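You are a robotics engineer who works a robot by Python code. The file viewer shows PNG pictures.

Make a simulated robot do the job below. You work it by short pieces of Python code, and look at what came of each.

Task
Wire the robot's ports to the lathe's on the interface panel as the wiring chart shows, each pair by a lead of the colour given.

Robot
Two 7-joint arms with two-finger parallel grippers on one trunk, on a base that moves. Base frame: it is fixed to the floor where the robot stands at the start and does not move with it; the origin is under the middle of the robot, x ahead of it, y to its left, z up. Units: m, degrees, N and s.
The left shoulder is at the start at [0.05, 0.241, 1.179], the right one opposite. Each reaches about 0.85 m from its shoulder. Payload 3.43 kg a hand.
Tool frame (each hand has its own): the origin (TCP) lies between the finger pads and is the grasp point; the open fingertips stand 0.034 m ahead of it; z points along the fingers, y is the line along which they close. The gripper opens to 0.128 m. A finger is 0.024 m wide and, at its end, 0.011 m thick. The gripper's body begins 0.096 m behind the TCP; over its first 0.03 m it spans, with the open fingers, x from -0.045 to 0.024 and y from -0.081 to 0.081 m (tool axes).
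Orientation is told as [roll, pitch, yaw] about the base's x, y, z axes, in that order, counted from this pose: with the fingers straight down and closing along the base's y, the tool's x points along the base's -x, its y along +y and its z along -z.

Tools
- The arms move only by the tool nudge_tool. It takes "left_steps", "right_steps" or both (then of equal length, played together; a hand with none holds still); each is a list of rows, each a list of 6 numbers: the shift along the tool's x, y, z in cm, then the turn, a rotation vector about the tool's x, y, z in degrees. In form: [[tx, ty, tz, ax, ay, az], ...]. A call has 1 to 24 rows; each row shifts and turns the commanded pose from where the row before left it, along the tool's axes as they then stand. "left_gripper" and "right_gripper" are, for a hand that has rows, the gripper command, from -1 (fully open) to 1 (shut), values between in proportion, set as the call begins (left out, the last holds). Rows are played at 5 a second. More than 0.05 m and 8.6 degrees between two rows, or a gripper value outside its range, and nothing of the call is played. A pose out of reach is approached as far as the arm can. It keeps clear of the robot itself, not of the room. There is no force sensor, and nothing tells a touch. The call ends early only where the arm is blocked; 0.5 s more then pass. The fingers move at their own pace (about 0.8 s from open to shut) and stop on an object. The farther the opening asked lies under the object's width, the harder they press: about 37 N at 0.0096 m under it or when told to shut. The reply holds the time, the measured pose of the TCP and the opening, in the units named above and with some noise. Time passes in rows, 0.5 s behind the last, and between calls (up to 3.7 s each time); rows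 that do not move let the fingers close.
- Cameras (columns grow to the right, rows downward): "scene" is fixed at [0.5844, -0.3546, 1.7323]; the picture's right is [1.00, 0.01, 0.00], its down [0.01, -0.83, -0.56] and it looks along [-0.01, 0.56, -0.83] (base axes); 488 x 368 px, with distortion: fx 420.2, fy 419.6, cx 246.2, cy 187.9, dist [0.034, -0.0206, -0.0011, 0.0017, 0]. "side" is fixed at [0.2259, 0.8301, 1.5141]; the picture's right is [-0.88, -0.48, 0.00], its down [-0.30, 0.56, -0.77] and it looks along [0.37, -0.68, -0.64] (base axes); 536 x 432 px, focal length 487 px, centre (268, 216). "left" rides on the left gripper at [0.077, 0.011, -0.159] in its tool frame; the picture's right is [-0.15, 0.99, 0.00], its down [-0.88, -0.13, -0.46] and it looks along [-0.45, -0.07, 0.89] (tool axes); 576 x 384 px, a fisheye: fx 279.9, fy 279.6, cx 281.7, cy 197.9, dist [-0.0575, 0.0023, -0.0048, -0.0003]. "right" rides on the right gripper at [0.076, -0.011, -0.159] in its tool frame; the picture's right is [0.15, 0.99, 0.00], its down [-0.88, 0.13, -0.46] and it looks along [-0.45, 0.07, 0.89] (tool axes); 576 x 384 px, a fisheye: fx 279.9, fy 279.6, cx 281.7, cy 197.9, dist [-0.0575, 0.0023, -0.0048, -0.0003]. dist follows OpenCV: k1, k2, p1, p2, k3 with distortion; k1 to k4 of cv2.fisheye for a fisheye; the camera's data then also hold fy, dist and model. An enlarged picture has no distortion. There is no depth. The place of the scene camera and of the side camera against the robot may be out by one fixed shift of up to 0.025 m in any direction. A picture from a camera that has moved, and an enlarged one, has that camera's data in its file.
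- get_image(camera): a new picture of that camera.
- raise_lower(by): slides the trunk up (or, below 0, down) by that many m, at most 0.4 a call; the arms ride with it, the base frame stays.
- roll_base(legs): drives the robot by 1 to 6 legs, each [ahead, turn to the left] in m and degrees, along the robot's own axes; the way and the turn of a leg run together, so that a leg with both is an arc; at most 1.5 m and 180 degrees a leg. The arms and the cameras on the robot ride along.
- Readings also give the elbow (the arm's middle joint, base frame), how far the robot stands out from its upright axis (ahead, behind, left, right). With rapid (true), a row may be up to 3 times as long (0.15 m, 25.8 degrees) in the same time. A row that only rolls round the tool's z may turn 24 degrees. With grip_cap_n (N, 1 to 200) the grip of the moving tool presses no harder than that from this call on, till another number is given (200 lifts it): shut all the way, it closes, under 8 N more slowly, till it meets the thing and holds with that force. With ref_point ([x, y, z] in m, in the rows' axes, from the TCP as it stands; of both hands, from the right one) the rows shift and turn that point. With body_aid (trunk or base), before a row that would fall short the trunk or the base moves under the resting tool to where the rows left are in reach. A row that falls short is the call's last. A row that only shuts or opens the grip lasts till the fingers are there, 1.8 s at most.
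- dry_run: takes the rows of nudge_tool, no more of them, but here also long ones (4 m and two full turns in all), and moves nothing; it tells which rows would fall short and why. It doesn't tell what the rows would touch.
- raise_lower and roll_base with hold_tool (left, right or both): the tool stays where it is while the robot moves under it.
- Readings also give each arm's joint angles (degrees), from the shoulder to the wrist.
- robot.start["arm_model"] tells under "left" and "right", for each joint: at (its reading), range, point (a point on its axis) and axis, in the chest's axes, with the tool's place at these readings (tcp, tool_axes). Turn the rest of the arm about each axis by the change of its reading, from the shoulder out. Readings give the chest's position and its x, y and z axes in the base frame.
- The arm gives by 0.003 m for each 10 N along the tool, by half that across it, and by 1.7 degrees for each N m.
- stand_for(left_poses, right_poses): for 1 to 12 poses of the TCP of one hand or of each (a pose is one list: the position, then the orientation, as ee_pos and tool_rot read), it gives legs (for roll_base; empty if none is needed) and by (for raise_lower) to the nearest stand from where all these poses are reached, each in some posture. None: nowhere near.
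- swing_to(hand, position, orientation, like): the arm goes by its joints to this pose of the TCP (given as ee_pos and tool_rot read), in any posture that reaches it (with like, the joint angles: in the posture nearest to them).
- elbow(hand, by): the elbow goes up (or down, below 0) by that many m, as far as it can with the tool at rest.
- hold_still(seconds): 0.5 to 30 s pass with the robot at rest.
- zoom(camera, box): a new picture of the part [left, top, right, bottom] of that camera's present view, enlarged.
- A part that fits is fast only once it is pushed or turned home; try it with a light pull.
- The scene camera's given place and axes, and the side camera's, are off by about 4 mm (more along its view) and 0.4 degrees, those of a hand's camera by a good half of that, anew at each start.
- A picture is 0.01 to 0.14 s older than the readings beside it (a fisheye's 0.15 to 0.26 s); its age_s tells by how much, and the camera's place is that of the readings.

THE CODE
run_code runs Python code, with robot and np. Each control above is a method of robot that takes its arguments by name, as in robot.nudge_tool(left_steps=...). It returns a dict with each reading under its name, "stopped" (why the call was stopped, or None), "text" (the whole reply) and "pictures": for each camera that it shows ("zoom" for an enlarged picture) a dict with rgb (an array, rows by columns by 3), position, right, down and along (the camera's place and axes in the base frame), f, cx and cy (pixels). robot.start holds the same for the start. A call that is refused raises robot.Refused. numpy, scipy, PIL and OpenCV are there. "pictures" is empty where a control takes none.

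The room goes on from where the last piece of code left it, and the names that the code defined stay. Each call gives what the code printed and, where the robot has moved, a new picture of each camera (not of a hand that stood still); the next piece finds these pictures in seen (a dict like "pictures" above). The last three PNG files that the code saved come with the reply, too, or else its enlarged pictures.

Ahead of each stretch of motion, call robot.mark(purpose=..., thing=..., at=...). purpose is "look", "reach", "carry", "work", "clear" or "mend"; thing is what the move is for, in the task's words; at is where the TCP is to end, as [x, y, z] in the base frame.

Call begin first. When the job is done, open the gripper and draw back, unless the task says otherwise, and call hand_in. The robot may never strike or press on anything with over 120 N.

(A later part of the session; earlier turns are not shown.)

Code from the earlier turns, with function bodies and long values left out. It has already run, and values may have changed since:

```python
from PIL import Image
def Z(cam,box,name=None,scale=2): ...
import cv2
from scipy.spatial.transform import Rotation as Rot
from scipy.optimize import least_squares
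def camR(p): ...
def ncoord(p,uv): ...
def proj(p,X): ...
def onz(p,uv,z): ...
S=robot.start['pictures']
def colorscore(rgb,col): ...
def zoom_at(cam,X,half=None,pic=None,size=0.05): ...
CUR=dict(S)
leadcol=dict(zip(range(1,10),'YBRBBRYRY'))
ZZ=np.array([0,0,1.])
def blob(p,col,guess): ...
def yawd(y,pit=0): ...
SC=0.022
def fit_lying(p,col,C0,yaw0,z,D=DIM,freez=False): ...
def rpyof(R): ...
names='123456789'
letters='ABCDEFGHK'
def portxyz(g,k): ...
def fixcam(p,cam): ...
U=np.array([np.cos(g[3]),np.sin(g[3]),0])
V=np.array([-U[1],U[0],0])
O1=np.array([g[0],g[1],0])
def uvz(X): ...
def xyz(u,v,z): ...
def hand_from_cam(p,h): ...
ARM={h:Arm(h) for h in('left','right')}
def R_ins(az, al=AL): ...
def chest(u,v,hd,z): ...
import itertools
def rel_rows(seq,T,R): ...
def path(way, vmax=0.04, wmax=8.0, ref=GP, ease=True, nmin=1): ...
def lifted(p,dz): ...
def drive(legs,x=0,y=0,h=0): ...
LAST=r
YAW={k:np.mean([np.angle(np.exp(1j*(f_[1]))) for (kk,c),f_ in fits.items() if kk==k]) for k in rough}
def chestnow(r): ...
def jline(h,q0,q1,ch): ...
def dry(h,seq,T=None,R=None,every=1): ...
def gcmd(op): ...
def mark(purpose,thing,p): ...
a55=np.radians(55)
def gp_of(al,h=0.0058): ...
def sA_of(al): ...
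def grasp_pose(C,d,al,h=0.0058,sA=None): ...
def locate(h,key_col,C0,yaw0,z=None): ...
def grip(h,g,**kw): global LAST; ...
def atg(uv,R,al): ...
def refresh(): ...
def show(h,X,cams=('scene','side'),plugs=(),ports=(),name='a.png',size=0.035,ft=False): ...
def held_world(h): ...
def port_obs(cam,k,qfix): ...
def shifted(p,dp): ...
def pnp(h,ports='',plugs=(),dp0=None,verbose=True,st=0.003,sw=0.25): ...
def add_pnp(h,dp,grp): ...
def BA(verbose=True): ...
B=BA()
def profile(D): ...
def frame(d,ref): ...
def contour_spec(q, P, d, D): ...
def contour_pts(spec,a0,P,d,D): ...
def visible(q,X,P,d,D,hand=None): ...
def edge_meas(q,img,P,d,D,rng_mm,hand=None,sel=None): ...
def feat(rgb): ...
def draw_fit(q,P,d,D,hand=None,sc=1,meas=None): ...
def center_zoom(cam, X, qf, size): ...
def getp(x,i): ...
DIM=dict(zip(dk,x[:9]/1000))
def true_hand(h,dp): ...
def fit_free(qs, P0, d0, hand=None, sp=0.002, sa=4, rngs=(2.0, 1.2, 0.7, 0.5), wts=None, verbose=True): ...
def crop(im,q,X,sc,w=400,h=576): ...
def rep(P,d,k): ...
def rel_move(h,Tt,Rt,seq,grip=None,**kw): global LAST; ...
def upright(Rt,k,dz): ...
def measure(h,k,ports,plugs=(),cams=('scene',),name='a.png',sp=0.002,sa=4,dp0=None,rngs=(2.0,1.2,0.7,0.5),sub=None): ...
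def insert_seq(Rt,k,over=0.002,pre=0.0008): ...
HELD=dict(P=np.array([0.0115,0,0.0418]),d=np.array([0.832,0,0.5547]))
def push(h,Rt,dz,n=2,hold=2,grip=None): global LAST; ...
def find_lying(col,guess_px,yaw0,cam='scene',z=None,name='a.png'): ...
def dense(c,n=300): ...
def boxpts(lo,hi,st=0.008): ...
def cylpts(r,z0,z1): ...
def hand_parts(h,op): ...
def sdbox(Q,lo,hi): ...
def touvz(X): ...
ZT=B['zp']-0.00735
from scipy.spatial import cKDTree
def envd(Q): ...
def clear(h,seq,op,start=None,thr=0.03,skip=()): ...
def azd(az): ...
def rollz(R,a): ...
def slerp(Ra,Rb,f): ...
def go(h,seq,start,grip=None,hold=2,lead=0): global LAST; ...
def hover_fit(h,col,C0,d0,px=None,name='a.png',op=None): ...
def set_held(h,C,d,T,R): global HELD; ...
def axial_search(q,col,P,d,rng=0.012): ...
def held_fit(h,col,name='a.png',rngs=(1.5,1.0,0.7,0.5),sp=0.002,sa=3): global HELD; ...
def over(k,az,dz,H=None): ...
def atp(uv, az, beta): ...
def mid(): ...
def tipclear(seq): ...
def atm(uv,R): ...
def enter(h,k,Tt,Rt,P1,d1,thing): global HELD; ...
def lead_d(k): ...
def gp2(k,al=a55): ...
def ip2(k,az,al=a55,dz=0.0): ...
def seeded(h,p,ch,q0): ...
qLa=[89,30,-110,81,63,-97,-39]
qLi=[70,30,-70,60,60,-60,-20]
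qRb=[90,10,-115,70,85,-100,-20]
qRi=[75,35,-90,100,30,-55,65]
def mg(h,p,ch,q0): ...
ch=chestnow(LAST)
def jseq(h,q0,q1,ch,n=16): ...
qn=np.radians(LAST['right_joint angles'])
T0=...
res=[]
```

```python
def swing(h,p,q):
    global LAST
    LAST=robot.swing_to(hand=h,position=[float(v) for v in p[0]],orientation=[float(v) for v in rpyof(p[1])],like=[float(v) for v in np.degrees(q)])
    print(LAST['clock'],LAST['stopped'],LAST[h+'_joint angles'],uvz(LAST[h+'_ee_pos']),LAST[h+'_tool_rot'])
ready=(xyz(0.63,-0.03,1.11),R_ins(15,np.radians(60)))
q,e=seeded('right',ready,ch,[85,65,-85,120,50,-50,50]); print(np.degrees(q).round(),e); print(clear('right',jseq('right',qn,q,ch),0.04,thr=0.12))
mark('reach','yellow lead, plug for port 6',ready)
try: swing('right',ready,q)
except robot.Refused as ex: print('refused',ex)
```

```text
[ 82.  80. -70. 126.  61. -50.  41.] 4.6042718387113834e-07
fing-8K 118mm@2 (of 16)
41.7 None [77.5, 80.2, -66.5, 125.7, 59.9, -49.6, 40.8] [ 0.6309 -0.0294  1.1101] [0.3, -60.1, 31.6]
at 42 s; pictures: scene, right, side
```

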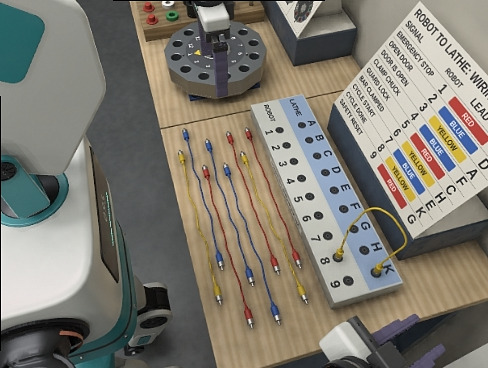

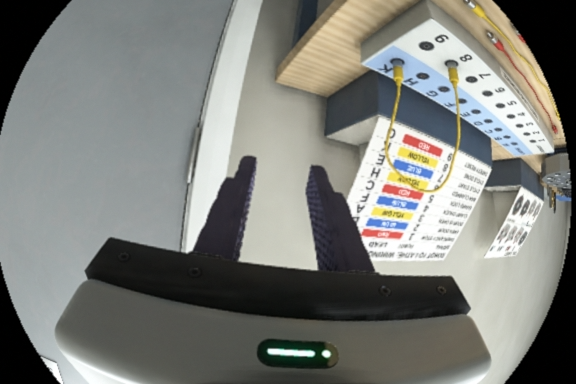

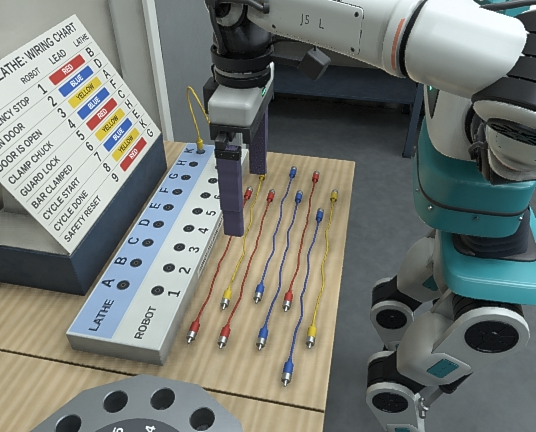

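```python
refresh(); chN=chestnow(LAST); chT=chest(0.19,-0.56,0,chN[0][2])
def torel(p): return chN[0]+chN[1]@(chT[1].T@(p[0]-chT[0])),chN[1]@chT[1].T@p[1]
def fromrel(p): return chT[0]+chT[1]@(chN[1].T@(p[0]-chN[0])),chT[1]@chN[1].T@p[1]
T,R=hand_from_cam(CUR['right'],'right'); st=fromrel((T,R))
for i,k in((7,'6'),(8,'9'),(6,'9'),(5,'4'),(4,'7'),(3,'5'),(2,'2'),(8,'1'),(1,'3')):
    gb=gp2((i,'b'))
    seq=path([st,lifted(gb,.08),gb])+path([gb,lifted(gb,.04),ip2(k,15,dz=0.08),ip2(k,15)])
    print(i,k,dry('right',[torel(s) for s in seq],T,R))
```

```text
7 6 every row is in reach
8 9 every row is in reach
6 9 every row is in reach
5 4 every row is in reach
4 7 every row is in reach
3 5 every row is in reach
2 2 every row is in reach
8 1 every row is in reach
1 3 every row is in reach
at 42 s; pictures: scene, side
```

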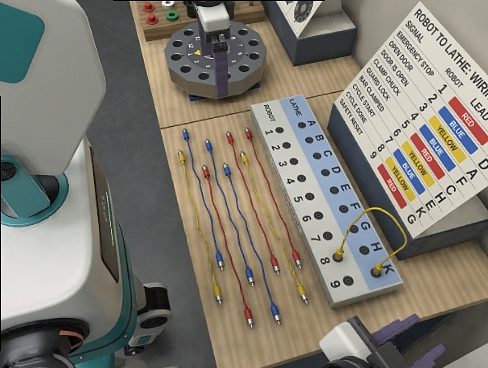

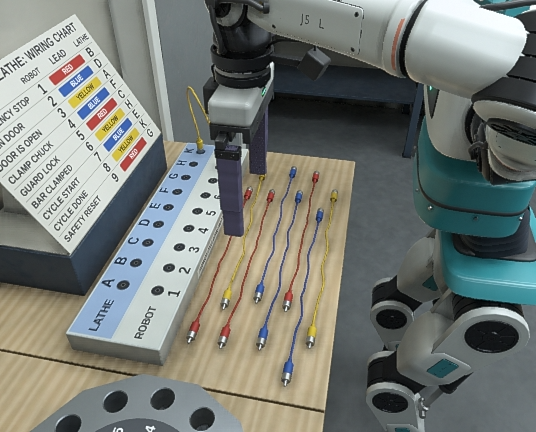

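```python
x0,y0,h0=LAST['robot x, y, heading']; c=np.mean([LAST['chest position'][:2],[x0,y0]],0)
tg=xyz(0.19,-0.56,0); hd=np.arctan2(V[1],V[0])
mk=lambda x:[[-0.19,x[0]],[-0.04,58.0],[x[1],x[2]]]
x=least_squares(lambda x:drive(mk(x),c[0],c[1],np.radians(h0))-[tg[0],tg[1],hd],[-28,0.24,-30]).x; legs=[[float(a) for a in l] for l in mk(x)]; print(legs)
mk=lambda x:[[-0.21,x[0]],[-0.03,66.0],[x[1],x[2]]]
x=least_squares(lambda x:drive(mk(x),c[0],c[1],np.radians(h0))-[tg[0],tg[1],hd],[-33,0.24,-33]).x; print(mk(x))
for tot in(60,66,70,74):
    mk=lambda x:[[x[0],-tot/2],[0.0,tot],[x[1],-tot/2+x[2]]]
    x=least_squares(lambda x:drive(mk(x),c[0],c[1],np.radians(h0))-[tg[0],tg[1],hd],[-0.2,0.24,0]).x; print(tot,x)
```

```text
[[-0.19, 57.62677205489826], [-0.04, 58.0], [0.3790347968621327, -115.55676841416754]]
[[-0.21, np.float64(3.0502855134535594)], [-0.03, 66.0], [np.float64(0.31012750709915027), np.float64(-68.98028187269935)]]
60 [-0.2756  0.2834  0.07  ]
66 [-0.2514  0.2593  0.07  ]
70 [-0.2377  0.2456  0.07  ]
74 [-0.2254  0.2334  0.07  ]
at 42 s; pictures: none, as the robot has not moved
```

```python
robot.mark(purpose='reach',thing='yellow lead for ports 6 and H',at=[float(v) for v in B['P'][7,'a']])
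LAST=robot.roll_base(legs=[[-0.2377,-35],[0.0,70],[0.2456,-34.9]]); print(LAST['text']); refresh()
ch=chestnow(LAST); print(uvz(ch[0]))
```

```text
clock: 48.8
left_ee_pos: [0.4708, 0.5304, 1.146]
left_tool_rot: [0.0, -0.1, 17.5]
left_opening: 0.128
left_joint angles: [-17.7, 129.1, 31.7, 102.1, 128.0, -90.1, 29.2]
left_elbow: [0.1719, 0.5766, 1.3683]
right_ee_pos: [0.7975, -0.0334, 1.1091]
right_tool_rot: [0.4, -60.0, 32.2]
right_opening: 0.0394
right_joint angles: [77.3, 80.0, -66.3, 125.5, 60.0, -49.8, 40.7]
right_elbow: [0.4734, -0.3937, 1.1721]
trunk travel left (down, up): [-0.351, 0.05]
robot x, y, heading: [0.1919, 0.0798, 17.3]
stands out: [0.582, 0.28, 0.549, 0.608]
chest position: [0.193, 0.0843, 1.1795]
chest axes: [[0.9542, 0.2993, -0.0001], [-0.2993, 0.9542, 0.0], [0.0001, 0.0, 1.0]]
[ 0.1902 -0.5606  1.1795]
at 49 s; pictures: scene, right, left, side
```

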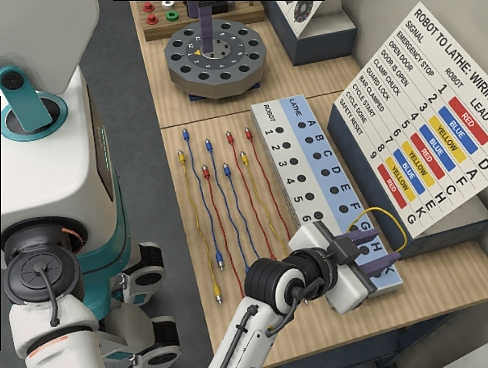

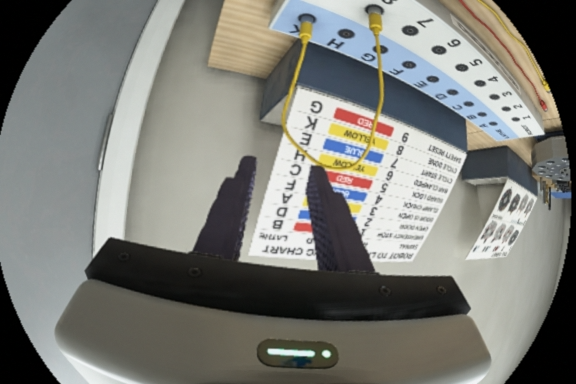

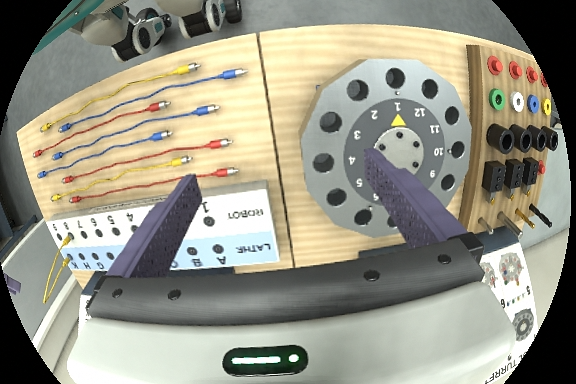

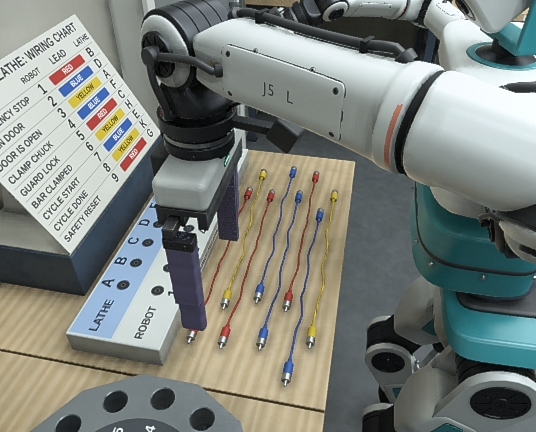

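```python
def cable_pts(pic,cam,z=None):
    q=fixcam(pic,cam); out={}
    for col in 'RYB':
        m=colorscore(q['rgb'],col)>0.6; ys,xs=np.nonzero(m)
        n=ncoord(q,np.c_[xs,ys]); d=np.c_[n,np.ones(len(n))]@camR(q).T; X=q['position']+d*(((z or ZT+0.002)-q['position'][2])/d[:,2])[:,None]
        out[col]=touvz(X)
    return out
def ortho(cam,box,z,u0=-0.14,u1=0.56,v0=-0.31,v1=-0.04,res=0.0005):
    q=fixcam(Z(cam,box),cam); uu,vv=np.meshgrid(np.arange(u0,u1,res),np.arange(v1,v0,-res))
    uv=proj(q,O1+uu.reshape(-1,1)*U+vv.reshape(-1,1)*V+z*ZZ).astype(np.float32)
    return cv2.remap(q['rgb'],uv[:,0].reshape(uu.shape),uv[:,1].reshape(uu.shape),cv2.INTER_CUBIC)
# ortho map from the start picture of the scene camera (bench unobstructed) plus today's left camera
def ortho_pic(q,z,u0=-0.14,u1=0.56,v0=-0.31,v1=-0.04,res=0.0005):
    uu,vv=np.meshgrid(np.arange(u0,u1,res),np.arange(v1,v0,-res))
    uv=proj(q,O1+uu.reshape(-1,1)*U+vv.reshape(-1,1)*V+z*ZZ).astype(np.float32)
    return cv2.remap(q['rgb'],uv[:,0].reshape(uu.shape),uv[:,1].reshape(uu.shape),cv2.INTER_CUBIC)
im=ortho_pic(fixcam(S['scene'],'scene'),ZT+0.002)
def topx(Q): return np.c_[(Q[:,0]+0.14)/0.0005,(-0.04-Q[:,1])/0.0005]
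for k in B['P']:
    if k[0]==9: continue
    T,R=gp2(k); pts=hand_parts('left',0.025)['fing']; Q=touvz(T+pts@R.T); lo=Q[Q[:,2]<ZT+0.007]
    for u in topx(lo): cv2.circle(im,(int(u[0]),int(u[1])),2,(0,0,0),-1)
Image.fromarray(im).save('a.png')
qn=np.radians(LAST['left_joint angles']); T0=np.array(LAST['left_ee_pos'])
for dz in(0.06,0.12):
    pre=lifted(gp2((7,'a')),dz)
    for sw in(qLa,[100,50,-120,90,80,-100,-30]):
        q,e=seeded('left',pre,ch,sw); sq=jseq('left',qn,q,ch); dl=pre[0]-T0
        dev=max(np.linalg.norm(s[0]-T0-np.clip((s[0]-T0)@dl/(dl@dl),0,1)*dl) for s in sq)
        print(dz,np.degrees(q).round(),round(dev,3),clear('left',sq,0.128,thr=0.08)); print([uvz(s[0]).round(2).tolist() for s in sq[1::2]])
```

```text
0.06 [ 104.    6. -119.   85.   99.  -99.  -15.] 0.168 fing-table -10mm@10, fing-panel 5mm@15, fing-turret -21mm@6, body-panel 59mm@10, body-turret 15mm@8, cam-turret 70mm@9 (of 16)
[[-0.24, -0.19, 1.11], [-0.25, -0.2, 1.04], [-0.21, -0.19, 0.97], [-0.12, -0.18, 0.92], [-0.02, -0.17, 0.9], [0.05, -0.17, 0.9], [0.07, -0.16, 0.9], [0.05, -0.11, 0.93]]
0.06 [ 104.    6. -119.   85.   99.  -99.  -15.] 0.168 fing-table -10mm@10, fing-panel 5mm@15, fing-turret -21mm@6, body-panel 59mm@10, body-turret 15mm@8, cam-turret 70mm@9 (of 16)
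[[-0.24, -0.19, 1.11], [-0.25, -0.2, 1.04], [-0.21, -0.19, 0.97], [-0.12, -0.18, 0.92], [-0.02, -0.17, 0.9], [0.05, -0.17, 0.9], [0.07, -0.16, 0.9], [0.05, -0.11, 0.93]]
0.12 [ 113.    6. -119.   86.  106. -101.  -18.] 0.153 fing-table 36mm@9, fing-panel 39mm@14, fing-turret -9mm@6, body-turret 48mm@8 (of 16)
[[-0.23, -0.19, 1.12], [-0.25, -0.2, 1.05], [-0.2, -0.19, 0.99], [-0.11, -0.17, 0.96], [-0.01, -0.16, 0.95], [0.06, -0.16, 0.95], [0.08, -0.15, 0.96], [0.05, -0.11, 0.99]]
0.12 [ 113.    6. -119.   86.  106. -101.  -18.] 0.153 fing-table 36mm@9, fing-panel 39mm@14, fing-turret -9mm@6, body-turret 48mm@8 (of 16)
[[-0.23, -0.19, 1.12], [-0.25, -0.2, 1.05], [-0.2, -0.19, 0.99], [-0.11, -0.17, 0.96], [-0.01, -0.16, 0.95], [0.06, -0.16, 0.95], [0.08, -0.15, 0.96], [0.05, -0.11, 0.99]]
at 49 s; pictures: a.png
```

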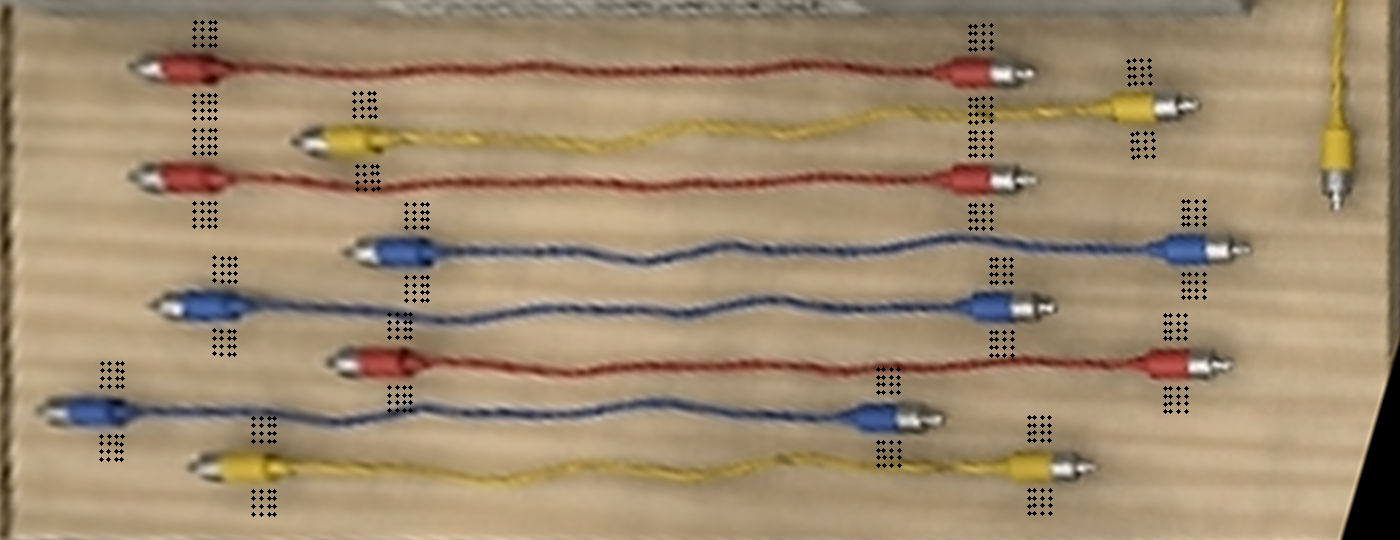

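```python
for dz,be in((0.2,-35),(0.2,-20),(0.24,-20),(0.2,0)):
    g7=gp2((7,'a')); Rr=R_ins(-88,np.radians(be)); pre=(g7[0]+dz*ZZ,Rr)
    q,e=seeded('left',pre,ch,qLa); sq=jseq('left',qn,q,ch); dl=pre[0]-T0
    dev=max(np.linalg.norm(s[0]-T0-np.clip((s[0]-T0)@dl/(dl@dl),0,1)*dl) for s in sq)
    print(dz,be,np.degrees(q).round(),round(dev,3),'sink',round(min(T0[2],pre[0][2])-min(s[0][2] for s in sq),3),clear('left',sq,0.128,thr=0.1)); print([uvz(s[0]).round(2).tolist() for s in sq[1::2]])
```

```text
0.2 -35 [ 124.    5. -119.   84.  114. -105.  -24.] 0.132 sink 0.077 fing-table 83mm@8, fing-panel 74mm@10, fing-turret 9mm@6, body-turret 90mm@8 (of 16)
[[-0.23, -0.19, 1.13], [-0.24, -0.2, 1.07], [-0.19, -0.18, 1.02], [-0.1, -0.16, 1.0], [-0.01, -0.15, 1.0], [0.06, -0.15, 1.01], [0.08, -0.14, 1.03], [0.05, -0.11, 1.07]]
0.2 -20 [ 122.   17. -111.   90.  113.  -99.  -24.] 0.117 sink 0.056 fing-panel 82mm@9, fing-turret 22mm@7 (of 16)
[[-0.23, -0.19, 1.13], [-0.24, -0.2, 1.09], [-0.2, -0.18, 1.04], [-0.13, -0.16, 1.02], [-0.04, -0.14, 1.02], [0.03, -0.14, 1.03], [0.06, -0.13, 1.04], [0.05, -0.11, 1.07]]
0.24 -20 [ 127.   16. -111.   86.  117. -102.  -27.] 0.109 sink 0.077 fing-panel 98mm@8, fing-turret 34mm@7 (of 16)
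[[-0.23, -0.19, 1.14], [-0.24, -0.2, 1.1], [-0.21, -0.18, 1.05], [-0.13, -0.15, 1.04], [-0.04, -0.13, 1.04], [0.03, -0.13, 1.06], [0.06, -0.13, 1.08], [0.05, -0.11, 1.11]]
0.2 0 [115.  33. -99.  97. 111. -92. -25.] 0.108 sink 0.036 fing-panel 100mm@10, fing-turret 38mm@8 (of 16)
[[-0.22, -0.18, 1.14], [-0.24, -0.19, 1.11], [-0.22, -0.18, 1.07], [-0.16, -0.16, 1.04], [-0.09, -0.13, 1.04], [-0.01, -0.12, 1.05], [0.04, -0.12, 1.06], [0.05, -0.11, 1.07]]
at 49 s; pictures: none, as the robot has not moved
```

```python
pre=(g7[0]+0.205*ZZ,R_ins(-88,0.0)); q,e=seeded('left',pre,ch,qLa)
mark('reach','yellow lead, plug for port H',g7)
swing('left',pre,q); refresh()
T,R=hand_from_cam(CUR['left'],'left')
for i,k in((7,'H'),(8,'G'),(5,'F'),(4,'E'),(2,'D'),(3,'C'),(6,'B'),(1,'A')):
    ga=gp2((i,'a'))
    seq=path([(T,R),lifted(ga,.05),ga])+path([ga,(ga[0]+0.05*ZZ,R_ins(-88,0.0)),ip2(k,-78,dz=0.08),ip2(k,-78)])
    print(i,k,dry('left',seq,T,R))
```

```text
53.5 None [112.3, 32.8, -94.9, 96.5, 109.4, -95.2, -24.4] [ 0.0546 -0.111   1.0794] [0.0, 0.0, -70.7]
7 H every row is in reach
8 G every row is in reach
5 F every row is in reach
4 E every row is in reach
2 D every row is in reach
3 C every row is in reach
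6 B every row is in reach
1 A every row is in reach
at 54 s; pictures: scene, left, side
```

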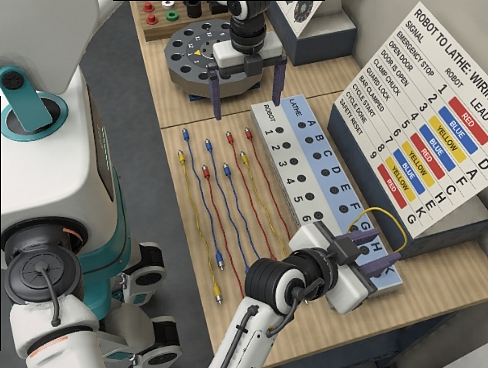

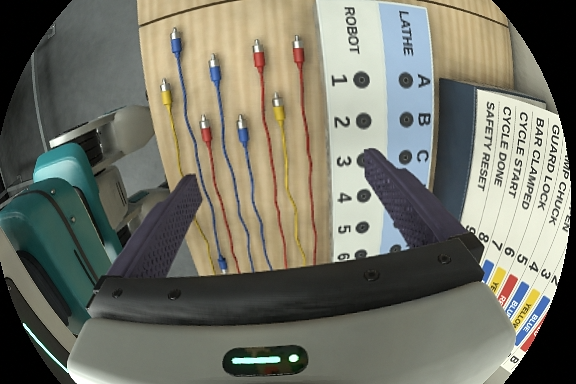

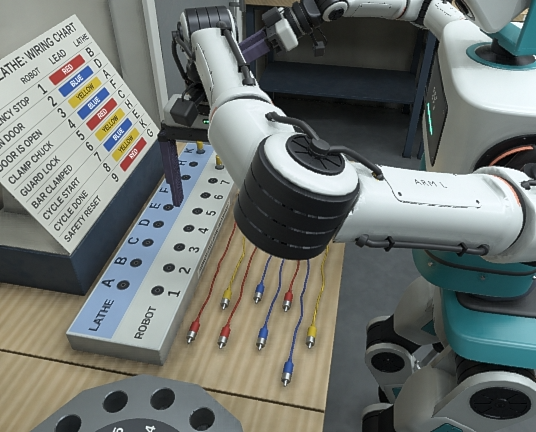

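```python
dpl=pnp('left','12456ABC',[(i,'a') for i in range(1,9)]); add_pnp('left',dpl,4)
CM={'left':true_hand('left',dpl)}; dpr=pnp('right','HGFEDCB765432',[]); add_pnp('right',dpr,4); CM['right']=true_hand('right',dpr)
HH={}
def resample(seq,start,n):
    # stretch a list of poses to n rows
    full=[start]+list(seq); m=len(seq); out=[]
    for f in np.linspace(0,m,n+1)[1:]:
        i=min(int(f),m-1); a_=f-i; out.append((full[i][0]*(1-a_)+full[i+1][0]*a_,slerp(full[i][1],full[i+1][1],a_)))
    return out
def sync(L,Rr):
    n=max(len(L),len(Rr)); return resample(L,CM['left'],n),resample(Rr,CM['right'],n)
def mkrows(seqs,lead=0,hold=0):
    n=max(len(s) for s in seqs.values()); out={}
    for h,s in seqs.items():
        rows=[[0.]*6]*lead+rel_rows(s,*CM[h])+[[0.]*6]*(n-len(s))
        out[h]=rows+[[0.]*6]*(min(hold,24-len(rows)) if len(rows)<=24 else hold)
    return out
def dry2(left=None,right=None):
    seqs={h:s for h,s in(('left',left),('right',right)) if s}; n=max(len(s) for s in seqs.values())
    seqs={h:s+[s[-1]]*(n-len(s)) for h,s in seqs.items()}; ev=int(np.ceil(n/24))
    return robot.dry_run(**{h+'_steps':rel_rows(s[::-ev][::-1],*CM[h]) for h,s in seqs.items()})['text']
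def play(left=None,right=None,gl=None,gr=None,lead=0,hold=2):
    global LAST
    seqs={h:s for h,s in(('left',left),('right',right)) if s}; rows=mkrows(seqs,lead,hold); n=len(next(iter(rows.values())))
    for i in range(0,n,24):
        a_={h+'_steps':r_[i:i+24] for h,r_ in rows.items()}
        if i==0:
            if gl is not None: a_['left_gripper']=gl
            if gr is not None: a_['right_gripper']=gr
        LAST=robot.nudge_tool(**a_)
        if LAST['stopped']:
            print('STOPPED',LAST['text']); refresh()
            for h in seqs: CM[h]=hand_from_cam(CUR[h],h)
            raise RuntimeError('stopped')
    refresh()
    for h,s in seqs.items():
        CM[h]=s[-1]; T,R=hand_from_cam(CUR[h],h); e=T-s[-1][0]
        print(f"{h} t={LAST['clock']} rows={n} err={(np.array([e@U,e@V,e[2]])*1000).round(1)} rot={np.degrees(Rot.from_matrix(s[-1][1].T@R).magnitude()):.2f} open={LAST[h+'_opening']} q={LAST[h+'_joint angles']}")
ga=gp2((7,'a'))
seq=path([CM['left'],lifted(ga,.07),lifted(ga,.022)],ref=gp_of(a55)); print(dry2(left=seq),clear('left',seq,0.06,CM['left']))
mark('reach','yellow lead, plug for port H',ga)
play(left=seq,gl=gcmd(0.0215))
def hover(h,key,others=(),ports='',name='a.png'):
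    # true hand pose from the lying plugs and ports in view, then the plug itself
    dp=pnp(h,ports,list(others)) if (others or ports) else dict(c=np.zeros(3),t=np.zeros(3),w=np.zeros(3))
    T,R=true_hand(h,dp); hand=(T,R,LAST[h+'_opening']); col=leadcol[key[0]]; C0=B['P'][key]; d0=lead_d(key)
    q=shifted(fixcam(zoom_at(h,C0,half=42),h),dp)
    b=blob(q,col,proj(q,C0)[0]); Cb=onz(q,b,C0[2]); C,yw,e=fit_lying(q,col,Cb if np.linalg.norm(Cb-C0)>0.004 else C0,YAW[key],C0[2],DIM); d=yawd(yw)
    P1,d1=fit_free([q],C+SC*d,d,hand,sp=0.003,sa=2,rngs=(1.2,0.7,0.5,0.5),verbose=False); C1=P1-SC*d1
    f=lambda x:(np.array([x@U,x@V,x[2]])*1000).round(1)
    print('plug moved: on plane',f(C-C0),'free',f(C1-C0),'yaw',np.degrees(np.angle(np.exp(1j*(np.arctan2(d1[1],d1[0])-YAW[key])))).round(1),'pitch',np.degrees(d1[2]).round(1),'| hand - cmd',f(T-CM[h][0]))
    Image.fromarray(draw_fit(q,P1,d1,DIM,hand)).save(name); CM[h]=(T,R)
    d1=d1.copy(); d1[2]=0; return C,C1,d1/np.linalg.norm(d1)
C,C1,d1=hover('left',(7,'a'),[(8,'a'),(6,'a'),(4,'a'),(2,'a'),(1,'a'),(5,'a'),(3,'a')],'12AB')
```

```text
left dt uvz [ 0.15  0.9  -0.59] dw uvz [-0.38 -0.61  0.13] sd [0.42 0.36 0.21] [('1', 0.14), ('2', 0.05), ('4', 0.12), ('5', 0.06), ('6', 0.09), ('A', 0.07), ('B', 0.08), ('C', 0.09), ((1, 'a'), 0.26), ((2, 'a'), 0.15), ((3, 'a'), 0.04), ((4, 'a'), 0.33), ((5, 'a'), 0.21), ((6, 'a'), 0.16), ((7, 'a'), 0.1), ((8, 'a'), 0.2)]
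right dt uvz [ 1.4   1.02 -0.23] dw uvz [-0.01  0.03  0.03] sd [0.36 0.21 0.36] [('H', 0.03), ('G', 0.03), ('F', 0.03), ('E', 0.04), ('D', 0.05), ('C', 0.09), ('B', 0.05), ('7', 0.04), ('6', 0.04), ('5', 0.05), ('4', 0.03), ('3', 0.05), ('2', 0.04)]
every row is in reach fing-table 24mm@7, fing-panel 18mm@7 (of 8)
left t=55.7 rows=10 err=[-0.8 -0.7 -0.8] rot=0.52 open=0.0215 q=[99.3, 4.4, -120.0, 83.4, 95.2, -97.0, -13.3]
left dt uvz [-0.36  2.05  0.39] dw uvz [ 0.01  0.11 -0.15] sd [0.17 0.14 0.19] [('1', 0.06), ('2', 0.05), ('A', 0.03), ('B', 0.03), ((8, 'a'), 0.17), ((6, 'a'), 0.08), ((4, 'a'), 0.25), ((2, 'a'), 0.09), ((1, 'a'), 0.25), ((5, 'a'), 0.02), ((3, 'a'), 0.13)]
plug moved: on plane [ 0.1 -0.1  0. ] free [0.4 0.1 1.3] yaw 0.1 pitch -0.6 | hand - cmd [-1.1  1.4 -0.4]
at 56 s; pictures: scene, left, side, a.png
```

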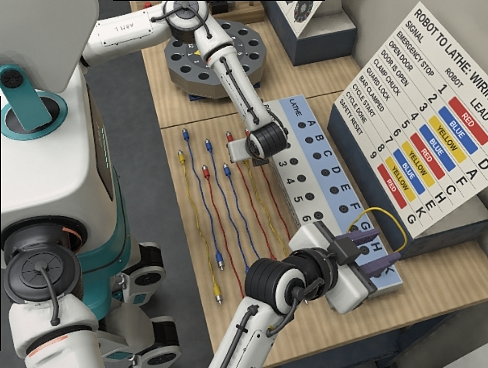

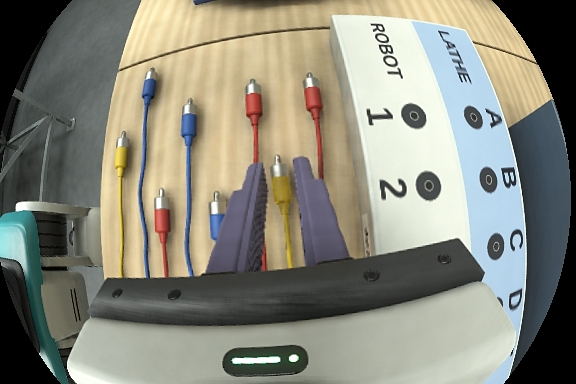

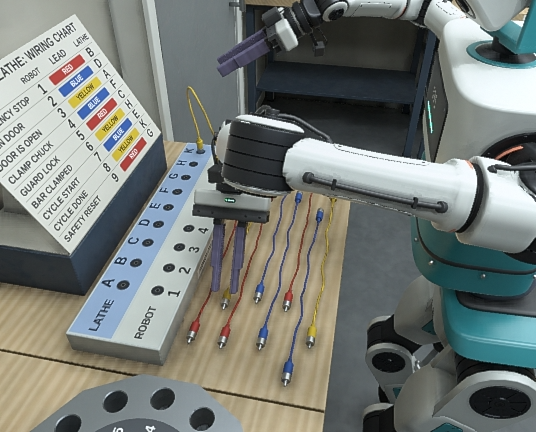

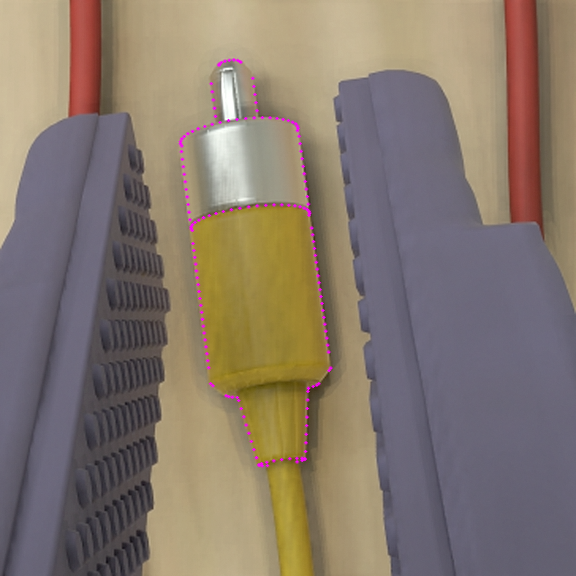

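```python
def grasp(h,key,C,d,thing,off=0.0,R=None,name='a.png'):
    global HELD
    g_=grasp_pose(C+off*V,d,a55) if R is None else R
    seq=path([CM[h],lifted(g_,0.010),g_],vmax=0.012,ease=False); print(clear(h,seq,LAST[h+'_opening'],CM[h],thr=0.012))
    mark('reach',thing,g_); play(**{h:seq},hold=0); grip(h,1.0); refresh()
    set_held(h,C,d,*g_); held_fit(h,leadcol[key[0]],name); HH[h]=HELD
grasp('left',(7,'a'),0.7*C+0.3*C1,d1,'yellow lead, plug for port H',off=0.001)
```

```text
fing-table 2mm@1 (of 2)
left t=56.6 rows=2 err=[-1.8 -0.2  1.6] rot=0.21 open=0.0215 q=[97.4, 3.7, -121.6, 82.1, 94.5, -94.6, -13.1]
t 57.1 opening 0.0133 None
n [110] med res 0.066
held: planned [10.8  0.  42.5] [0.819 0.    0.574] seen [ 9.7  0.2 42.9] [ 0.797 -0.003  0.604] h 5.7 sA 23.3 alpha 52.8
at 57 s; pictures: scene, left, side, a.png
```

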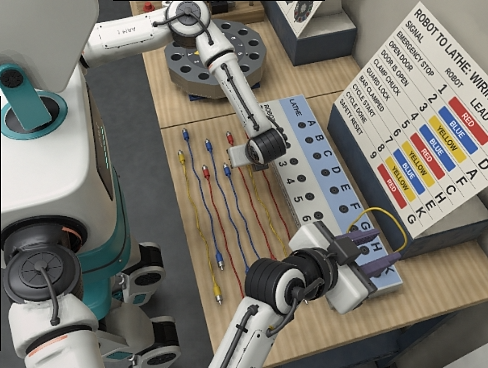

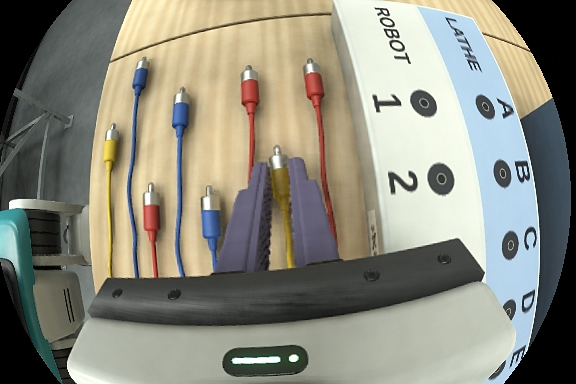

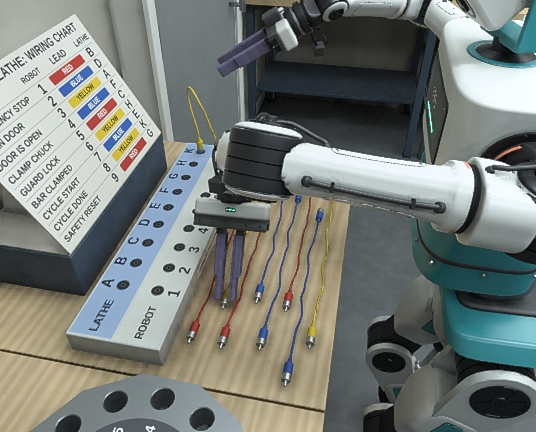

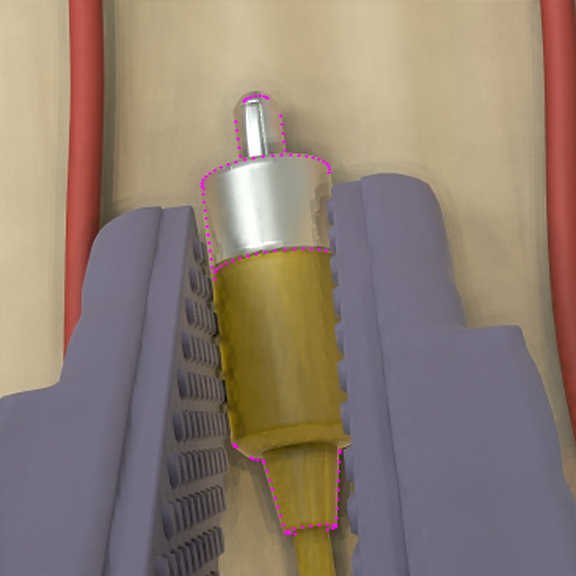

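```python
def fit_free(qs,P0,d0,hand=None,sp=0.002,sa=4,rngs=(2.0,1.2,0.7,0.5),wts=None,verbose=True):
    fs=[feat(q['rgb']) for q in qs]; a,b=frame(d0,np.array([0.31,0.77,0.55])); C0=P0-SC*d0; x=np.zeros(5); wts=wts or [1]*len(qs)
    def get(y):
        d=d0+(y[3]*a+y[4]*b)/30; d/=np.linalg.norm(d); return C0+y[:3]/1000+SC*d,d
    def sel(spec,X):   # the shiny pin is a poor feature, and it may be in the hole
        return ~((spec[:,0]<=2))
    for rg in rngs:
        M=[edge_meas(q,f_,*get(x),DIM,rg,hand,sel) for q,f_ in zip(qs,fs)]
        def res(dx):
            y=x+dx; r=[]
            for q,(spec,a0,uv,n,w,px),wt in zip(qs,M,wts):
                if len(spec)==0: continue
                X,_=contour_pts(spec,a0,*get(y),DIM); r.append(((proj(q,X)-uv)*n).sum(1)/px*w*wt)
            return np.concatenate(r)
        fsx=max(0.12,rg*0.2)
        def f(dx):
            y=x+dx; r=res(dx); return np.r_[np.sign(r)*fsx*np.sqrt(np.log1p((r/fsx)**2)),y[:3]/1000/sp*0.4,y[3:]/30/np.radians(sa)*0.4]
        r=least_squares(f,np.zeros(5)); md=np.median(np.abs(res(r.x))); x=x+r.x
    if verbose: print('n',[len(m[0]) for m in M],'med res',md.round(3))
    return get(x)
set_held('left',0.7*C+0.3*C1,d1,*CM['left']); held_fit('left','Y',sa=1.2); HH['left']=HELD
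def midof(h): return HH[h]['P']-SC*HH[h]['d']
def hp(h,uv,R): return xyz(*uv)-R@midof(h),R
def arms_gap(L,Rr,opl=0.015,opr=0.022):
    n=max(len(L),len(Rr)); L=L+[L[-1]]*(n-len(L)); Rr=Rr+[Rr[-1]]*(n-len(Rr))
    pl=np.vstack(list(hand_parts('left',opl).values()))[::3]; pr=np.vstack(list(hand_parts('right',opr).values()))[::3]
    return [int(1000*cKDTree(a[0]+pl@a[1].T).query(b[0]+pr@b[1].T)[0].min()) for a,b in zip(L,Rr)]
def lift_left(key):
    u,v,z=uvz(CM['left'][0]+CM['left'][1]@midof('left')); R0_=CM['left'][1]; R1=R0_@Rot.from_euler('y',-40,degrees=True).as_matrix()
    if (R1@HH['left']['d'])[2]>0: R1=R0_@Rot.from_euler('y',40,degrees=True).as_matrix()
    return path([CM['left'],hp('left',(u+0.003,v,z+0.016),slerp(R0_,R1,.2)),hp('left',(u+0.022,v,z+0.034),R1)],ref=midof('left'))
L=lift_left((7,'a')); gb=gp2((7,'b')); Rn=CM['right'][1]
Rr=path([CM['right'],atg((0.47,-0.1,1.0),slerp(Rn,gb[1],.55),a55),(lifted(gb,.06)[0],slerp(Rn,gb[1],.95)),lifted(gb,.022)],ref=gp_of(a55))
print(len(L),len(Rr),dry2(L,Rr),'|',clear('left',L,0.015,CM['left']),'|',clear('right',Rr,0.03,CM['right']),arms_gap(L,Rr+[gb]))
```

```text
n [90] med res 0.068
held: planned [10.8  0.  42.5] [0.819 0.    0.574] seen [10.3  0.2 42.2] [ 0.818 -0.001  0.575] h 5.9 sA 23.6 alpha 54.9
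7 16 every row is in reach | fing-table 5mm@0 (of 7) | fing-table 24mm@15, fing-panel 18mm@15 (of 16) [210, 234, 264, 298, 330, 345, 345, 337, 324, 304, 267, 226, 189, 156, 138, 132, 130]
at 57 s; pictures: scene, side, a.png
```

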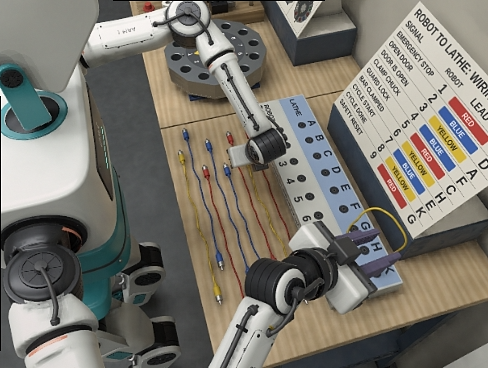

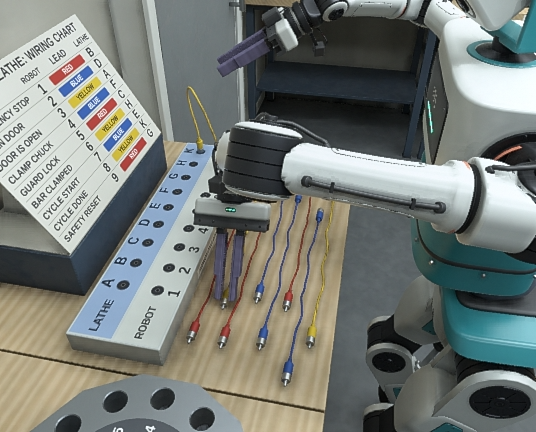

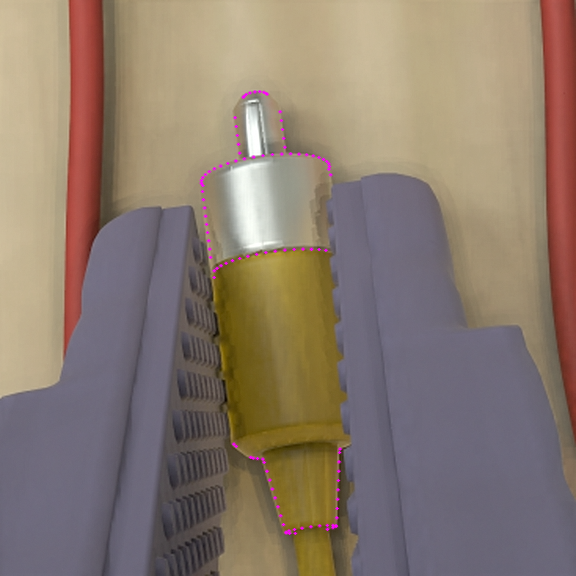

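```python
mark('reach','yellow lead, plug for port 6',gb)
play(L,Rr,gr=gcmd(0.025))
C,C1,d1=hover('right',(7,'b'),[(5,'b'),(3,'b'),(1,'b')],'9')
```

```text
left t=61.7 rows=18 err=[ 0.3 -0.2  1.4] rot=0.13 open=0.0133 q=[100.4, 36.0, -109.2, 103.3, 97.4, -70.9, -23.2]
right t=61.7 rows=18 err=[-1.1 -1.5  1. ] rot=0.43 open=0.0247 q=[93.9, 24.3, -111.1, 95.1, 78.6, -102.8, -21.7]
right dt uvz [ 1.46  2.37 -0.17] dw uvz [-1.18  0.64 -0.21] sd [0.94 0.26 0.79] [('9', 0.07), ((5, 'b'), 0.78), ((3, 'b'), 1.74), ((1, 'b'), 3.91)]
plug moved: on plane [2.5 1.7 0. ] free [2.  2.  2.1] yaw -1.6 pitch -0.4 | hand - cmd [0.3 0.9 0.9]
at 62 s; pictures: scene, right, left, side, a.png
```

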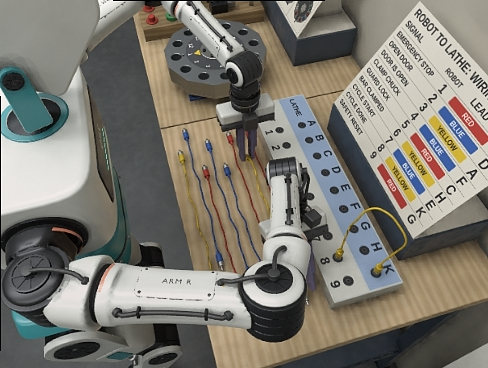

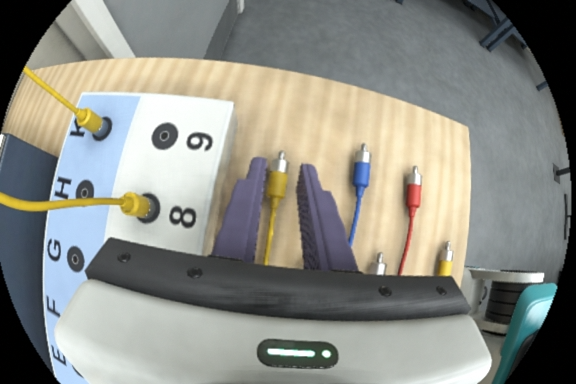

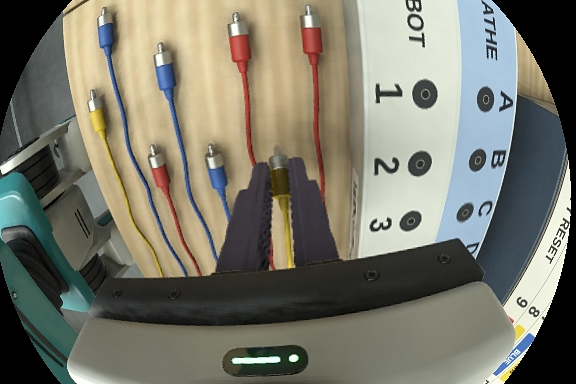

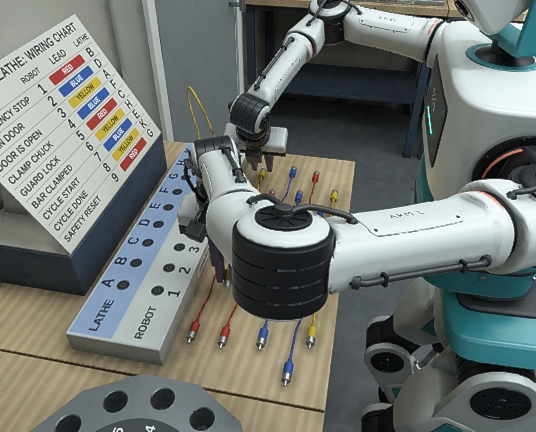

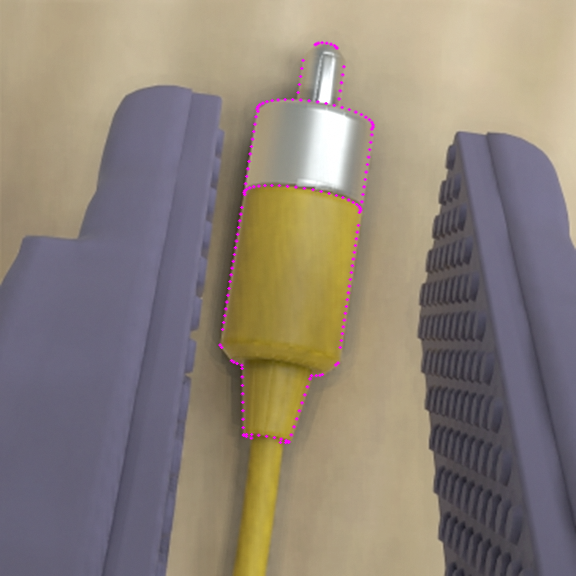

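```python
GONE={(9,'a'),(9,'b'),(7,'a'),(7,'b')}; USED={'8','K'}
def unhidden(h,X):
    # not behind this hand's fingers or body, and inside the picture
    T,R=hand_from_cam(CUR[h],h); q=fixcam(CUR[h],h); op=LAST[h+'_opening']; X=np.atleast_2d(X)
    c=(X-q['position'])@camR(q)
    if (c[:,2]<0.25*np.linalg.norm(c,axis=1)).any(): return False
    uv=proj(q,X)
    if (uv[:,1]<6).any() or (np.hypot(uv[:,0]-282,uv[:,1]-198)>272).any(): return False
    o=R.T@(q['position']-T); L=(X-T)@R; ts=np.linspace(0.05,1,150); Y=o+(L[:,None]-o)*ts[None,:,None]
    fing=(np.abs(Y[...,0]+.0007)<.013)&(Y[...,2]<.035)&(Y[...,2]>-.1)&(np.abs(Y[...,1])<op/2+.019)&(np.abs(Y[...,1])>(op/2-.001 if op>0.016 else -1))
    body=(np.abs(Y[...,0])<.026)&(np.abs(Y[...,1])<.068)&(Y[...,2]<-.095)&(Y[...,2]>-.2)
    return not (fing|body).any()
def feats(h,maxd=0.42,nports=7,nplugs=5):
    cp=CUR[h]['position']; ring=0.009*np.array([U,-U,V,-V])
    ports=sorted([k for k in names+letters if k not in USED and unhidden(h,portxyz(B['g'],k)+ring)],key=lambda k:np.linalg.norm(portxyz(B['g'],k)-cp))
    plugs=sorted([k for k in B['P'] if k not in GONE and np.linalg.norm(B['P'][k]-cp)<maxd and unhidden(h,B['P'][k]+np.outer([-.02,0,.018],lead_d(k)))],key=lambda k:np.linalg.norm(B['P'][k]-cp))
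    return ''.join(ports[:nports]),plugs[:nplugs]
def pnp(h,ports=None,plugs=None,dp0=None,verbose=True,st=0.0015,sw=0.2):
    if ports is None: ports,plugs=feats(h)
    T,R=hand_from_cam(CUR[h],h); dp=dp0 or dict(c=T,t=np.zeros(3),w=np.zeros(3)); data=[]
    qf=lambda p: shifted(fixcam(p,h),dp)
    for k in ports:
        o=port_obs(h,k,qf)
        if o is not None and o[2]>0.6 and o[3]<0.8: data.append((k,portxyz(B['g'],k),o[0],o[1],0.00015))
    for k in plugs:
        X=B['P'][k]; p=zoom_at(h,X,size=0.04); q=qf(p)
        try: C,yw,e=fit_lying(q,leadcol[k[0]],X,YAW[k],X[2],DIM)
        except Exception: continue
        if np.linalg.norm(C-X)<0.008: data.append((k,X,p,proj(q,C)[0],0.0004))
    while True:
        def f(x):
            d=dict(c=T,t=x[:3]/1000,w=x[3:]/1000); r=[]
            for k,X,p,uv,s in data:
                q=shifted(fixcam(p,h),d); r+=list((proj(q,X)[0]-uv)/q['f']*np.dot(X-q['position'],q['along'])/s)
            r=np.array(r); return np.r_[np.sign(r)*2*np.sqrt(np.log1p((r/2)**2)) if f.rob else r,x[:3]/1000/st,x[3:]/1000/np.radians(sw)]
        f.rob=False; r=least_squares(f,np.zeros(6),loss='soft_l1',f_scale=3); f.rob=True; r=least_squares(f,r.x); f.rob=False; e=np.linalg.norm(f(r.x)[:-6].reshape(-1,2),axis=1)
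        if len(e) and e.max()>3.5: print('drop',data[int(e.argmax())][0],round(e.max(),1)); data.pop(int(e.argmax()))
        else: break
    dp=dict(c=T,t=r.x[:3]/1000,w=r.x[3:]/1000); cov=np.linalg.inv(r.jac.T@r.jac); sdv=np.sqrt(np.diag(cov))
    if verbose: print(h,'dt',(np.array([dp['t']@U,dp['t']@V,dp['t'][2]])*1000).round(1),'dw',np.degrees([dp['w']@U,dp['w']@V,dp['w'][2]]).round(2),'sd',sdv[:3].round(2),' '.join(f"{''.join(map(str,d[0]))}:{e[i]*d[4]*1000:.2f}" for i,d in enumerate(data)))
    dp['data']=data; dp['cov']=cov; return dp
def hover(h,key,name='a.png'):
    GONE.add(key); dp=pnp(h)
    T,R=true_hand(h,dp); hand=(T,R,LAST[h+'_opening']); col=leadcol[key[0]]; C0=B['P'][key]; d0=lead_d(key)
    q=shifted(fixcam(zoom_at(h,C0,half=42),h),dp)
    b=blob(q,col,proj(q,C0)[0]); Cb=onz(q,b,C0[2]); C,yw,e=fit_lying(q,col,Cb if np.linalg.norm(Cb-C0)>0.004 else C0,YAW[key],C0[2],DIM); d=yawd(yw)
    P1,d1=fit_free([q],C+SC*d,d,hand,sp=0.003,sa=2,rngs=(1.2,0.7,0.5,0.5),verbose=False); C1=P1-SC*d1
    f=lambda x:(np.array([x@U,x@V,x[2]])*1000).round(1)
    print('plug moved: on plane',f(C-C0),'free',f(C1-C0),'yaw',np.degrees(np.angle(np.exp(1j*(np.arctan2(d1[1],d1[0])-YAW[key])))).round(1),'pitch',np.degrees(d1[2]).round(1),'| hand - cmd',f(T-CM[h][0]))
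    Image.fromarray(draw_fit(q,P1,d1,DIM,hand)).save(name); CM[h]=(T,R)
    d1=d1.copy(); d1[2]=0; return C,C1,d1/np.linalg.norm(d1)
C,C1,d1=hover('right',(7,'b'))
```

```text
right dt [ 1.3  1.2 -0.9] dw [ 0.   -0.03  0.06] sd [0.22 0.2  0.25] 9:0.01 H:0.01 5b:0.14 3b:0.04
plug moved: on plane [2.8 1.7 0. ] free [2.3 2.  1.7] yaw -1.3 pitch -0.1 | hand - cmd [-0.2 -1.2 -0.7]
at 62 s; pictures: a.png
```

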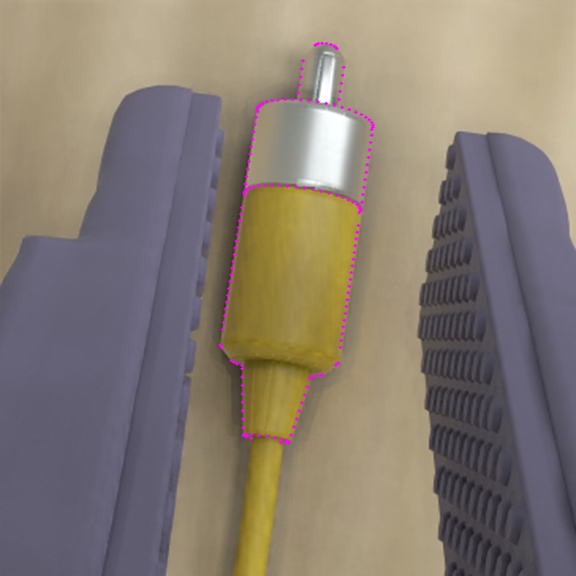

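```python
DIM={k:v*1.004 for k,v in DIM.items()}
def grasp(h,key,C,d,thing,off=0.0,R=None,name='a.png'):
    global HELD
    g_=grasp_pose(C+off*V,d,a55) if R is None else R
    seq=path([CM[h],lifted(g_,0.010),g_],vmax=0.012,ease=False); print(clear(h,seq,LAST[h+'_opening'],CM[h],thr=0.012))
    mark('reach',thing,g_); play(**{h:seq},hold=0); grip(h,1.0); refresh()
    set_held(h,C,d,*g_); held_fit(h,leadcol[key[0]],name,sa=1.2); HH[h]=HELD
grasp('right',(7,'b'),0.7*C+0.3*C1,d1,'yellow lead, plug for port 6')
```

```text
fing-table 2mm@1 (of 2)
right t=62.5 rows=2 err=[-1.4  0.   0.9] rot=0.34 open=0.0247 q=[91.4, 23.6, -111.7, 92.1, 77.6, -101.3, -21.8]
t 63.4 opening 0.0136 None
n [85] med res 0.063
held: planned [10.7  0.  42.5] [0.819 0.    0.574] seen [11.2 -0.  43.4] [0.818 0.003 0.576] h 5.4 sA 25.0 alpha 54.8
at 63 s; pictures: scene, right, side, a.png
```

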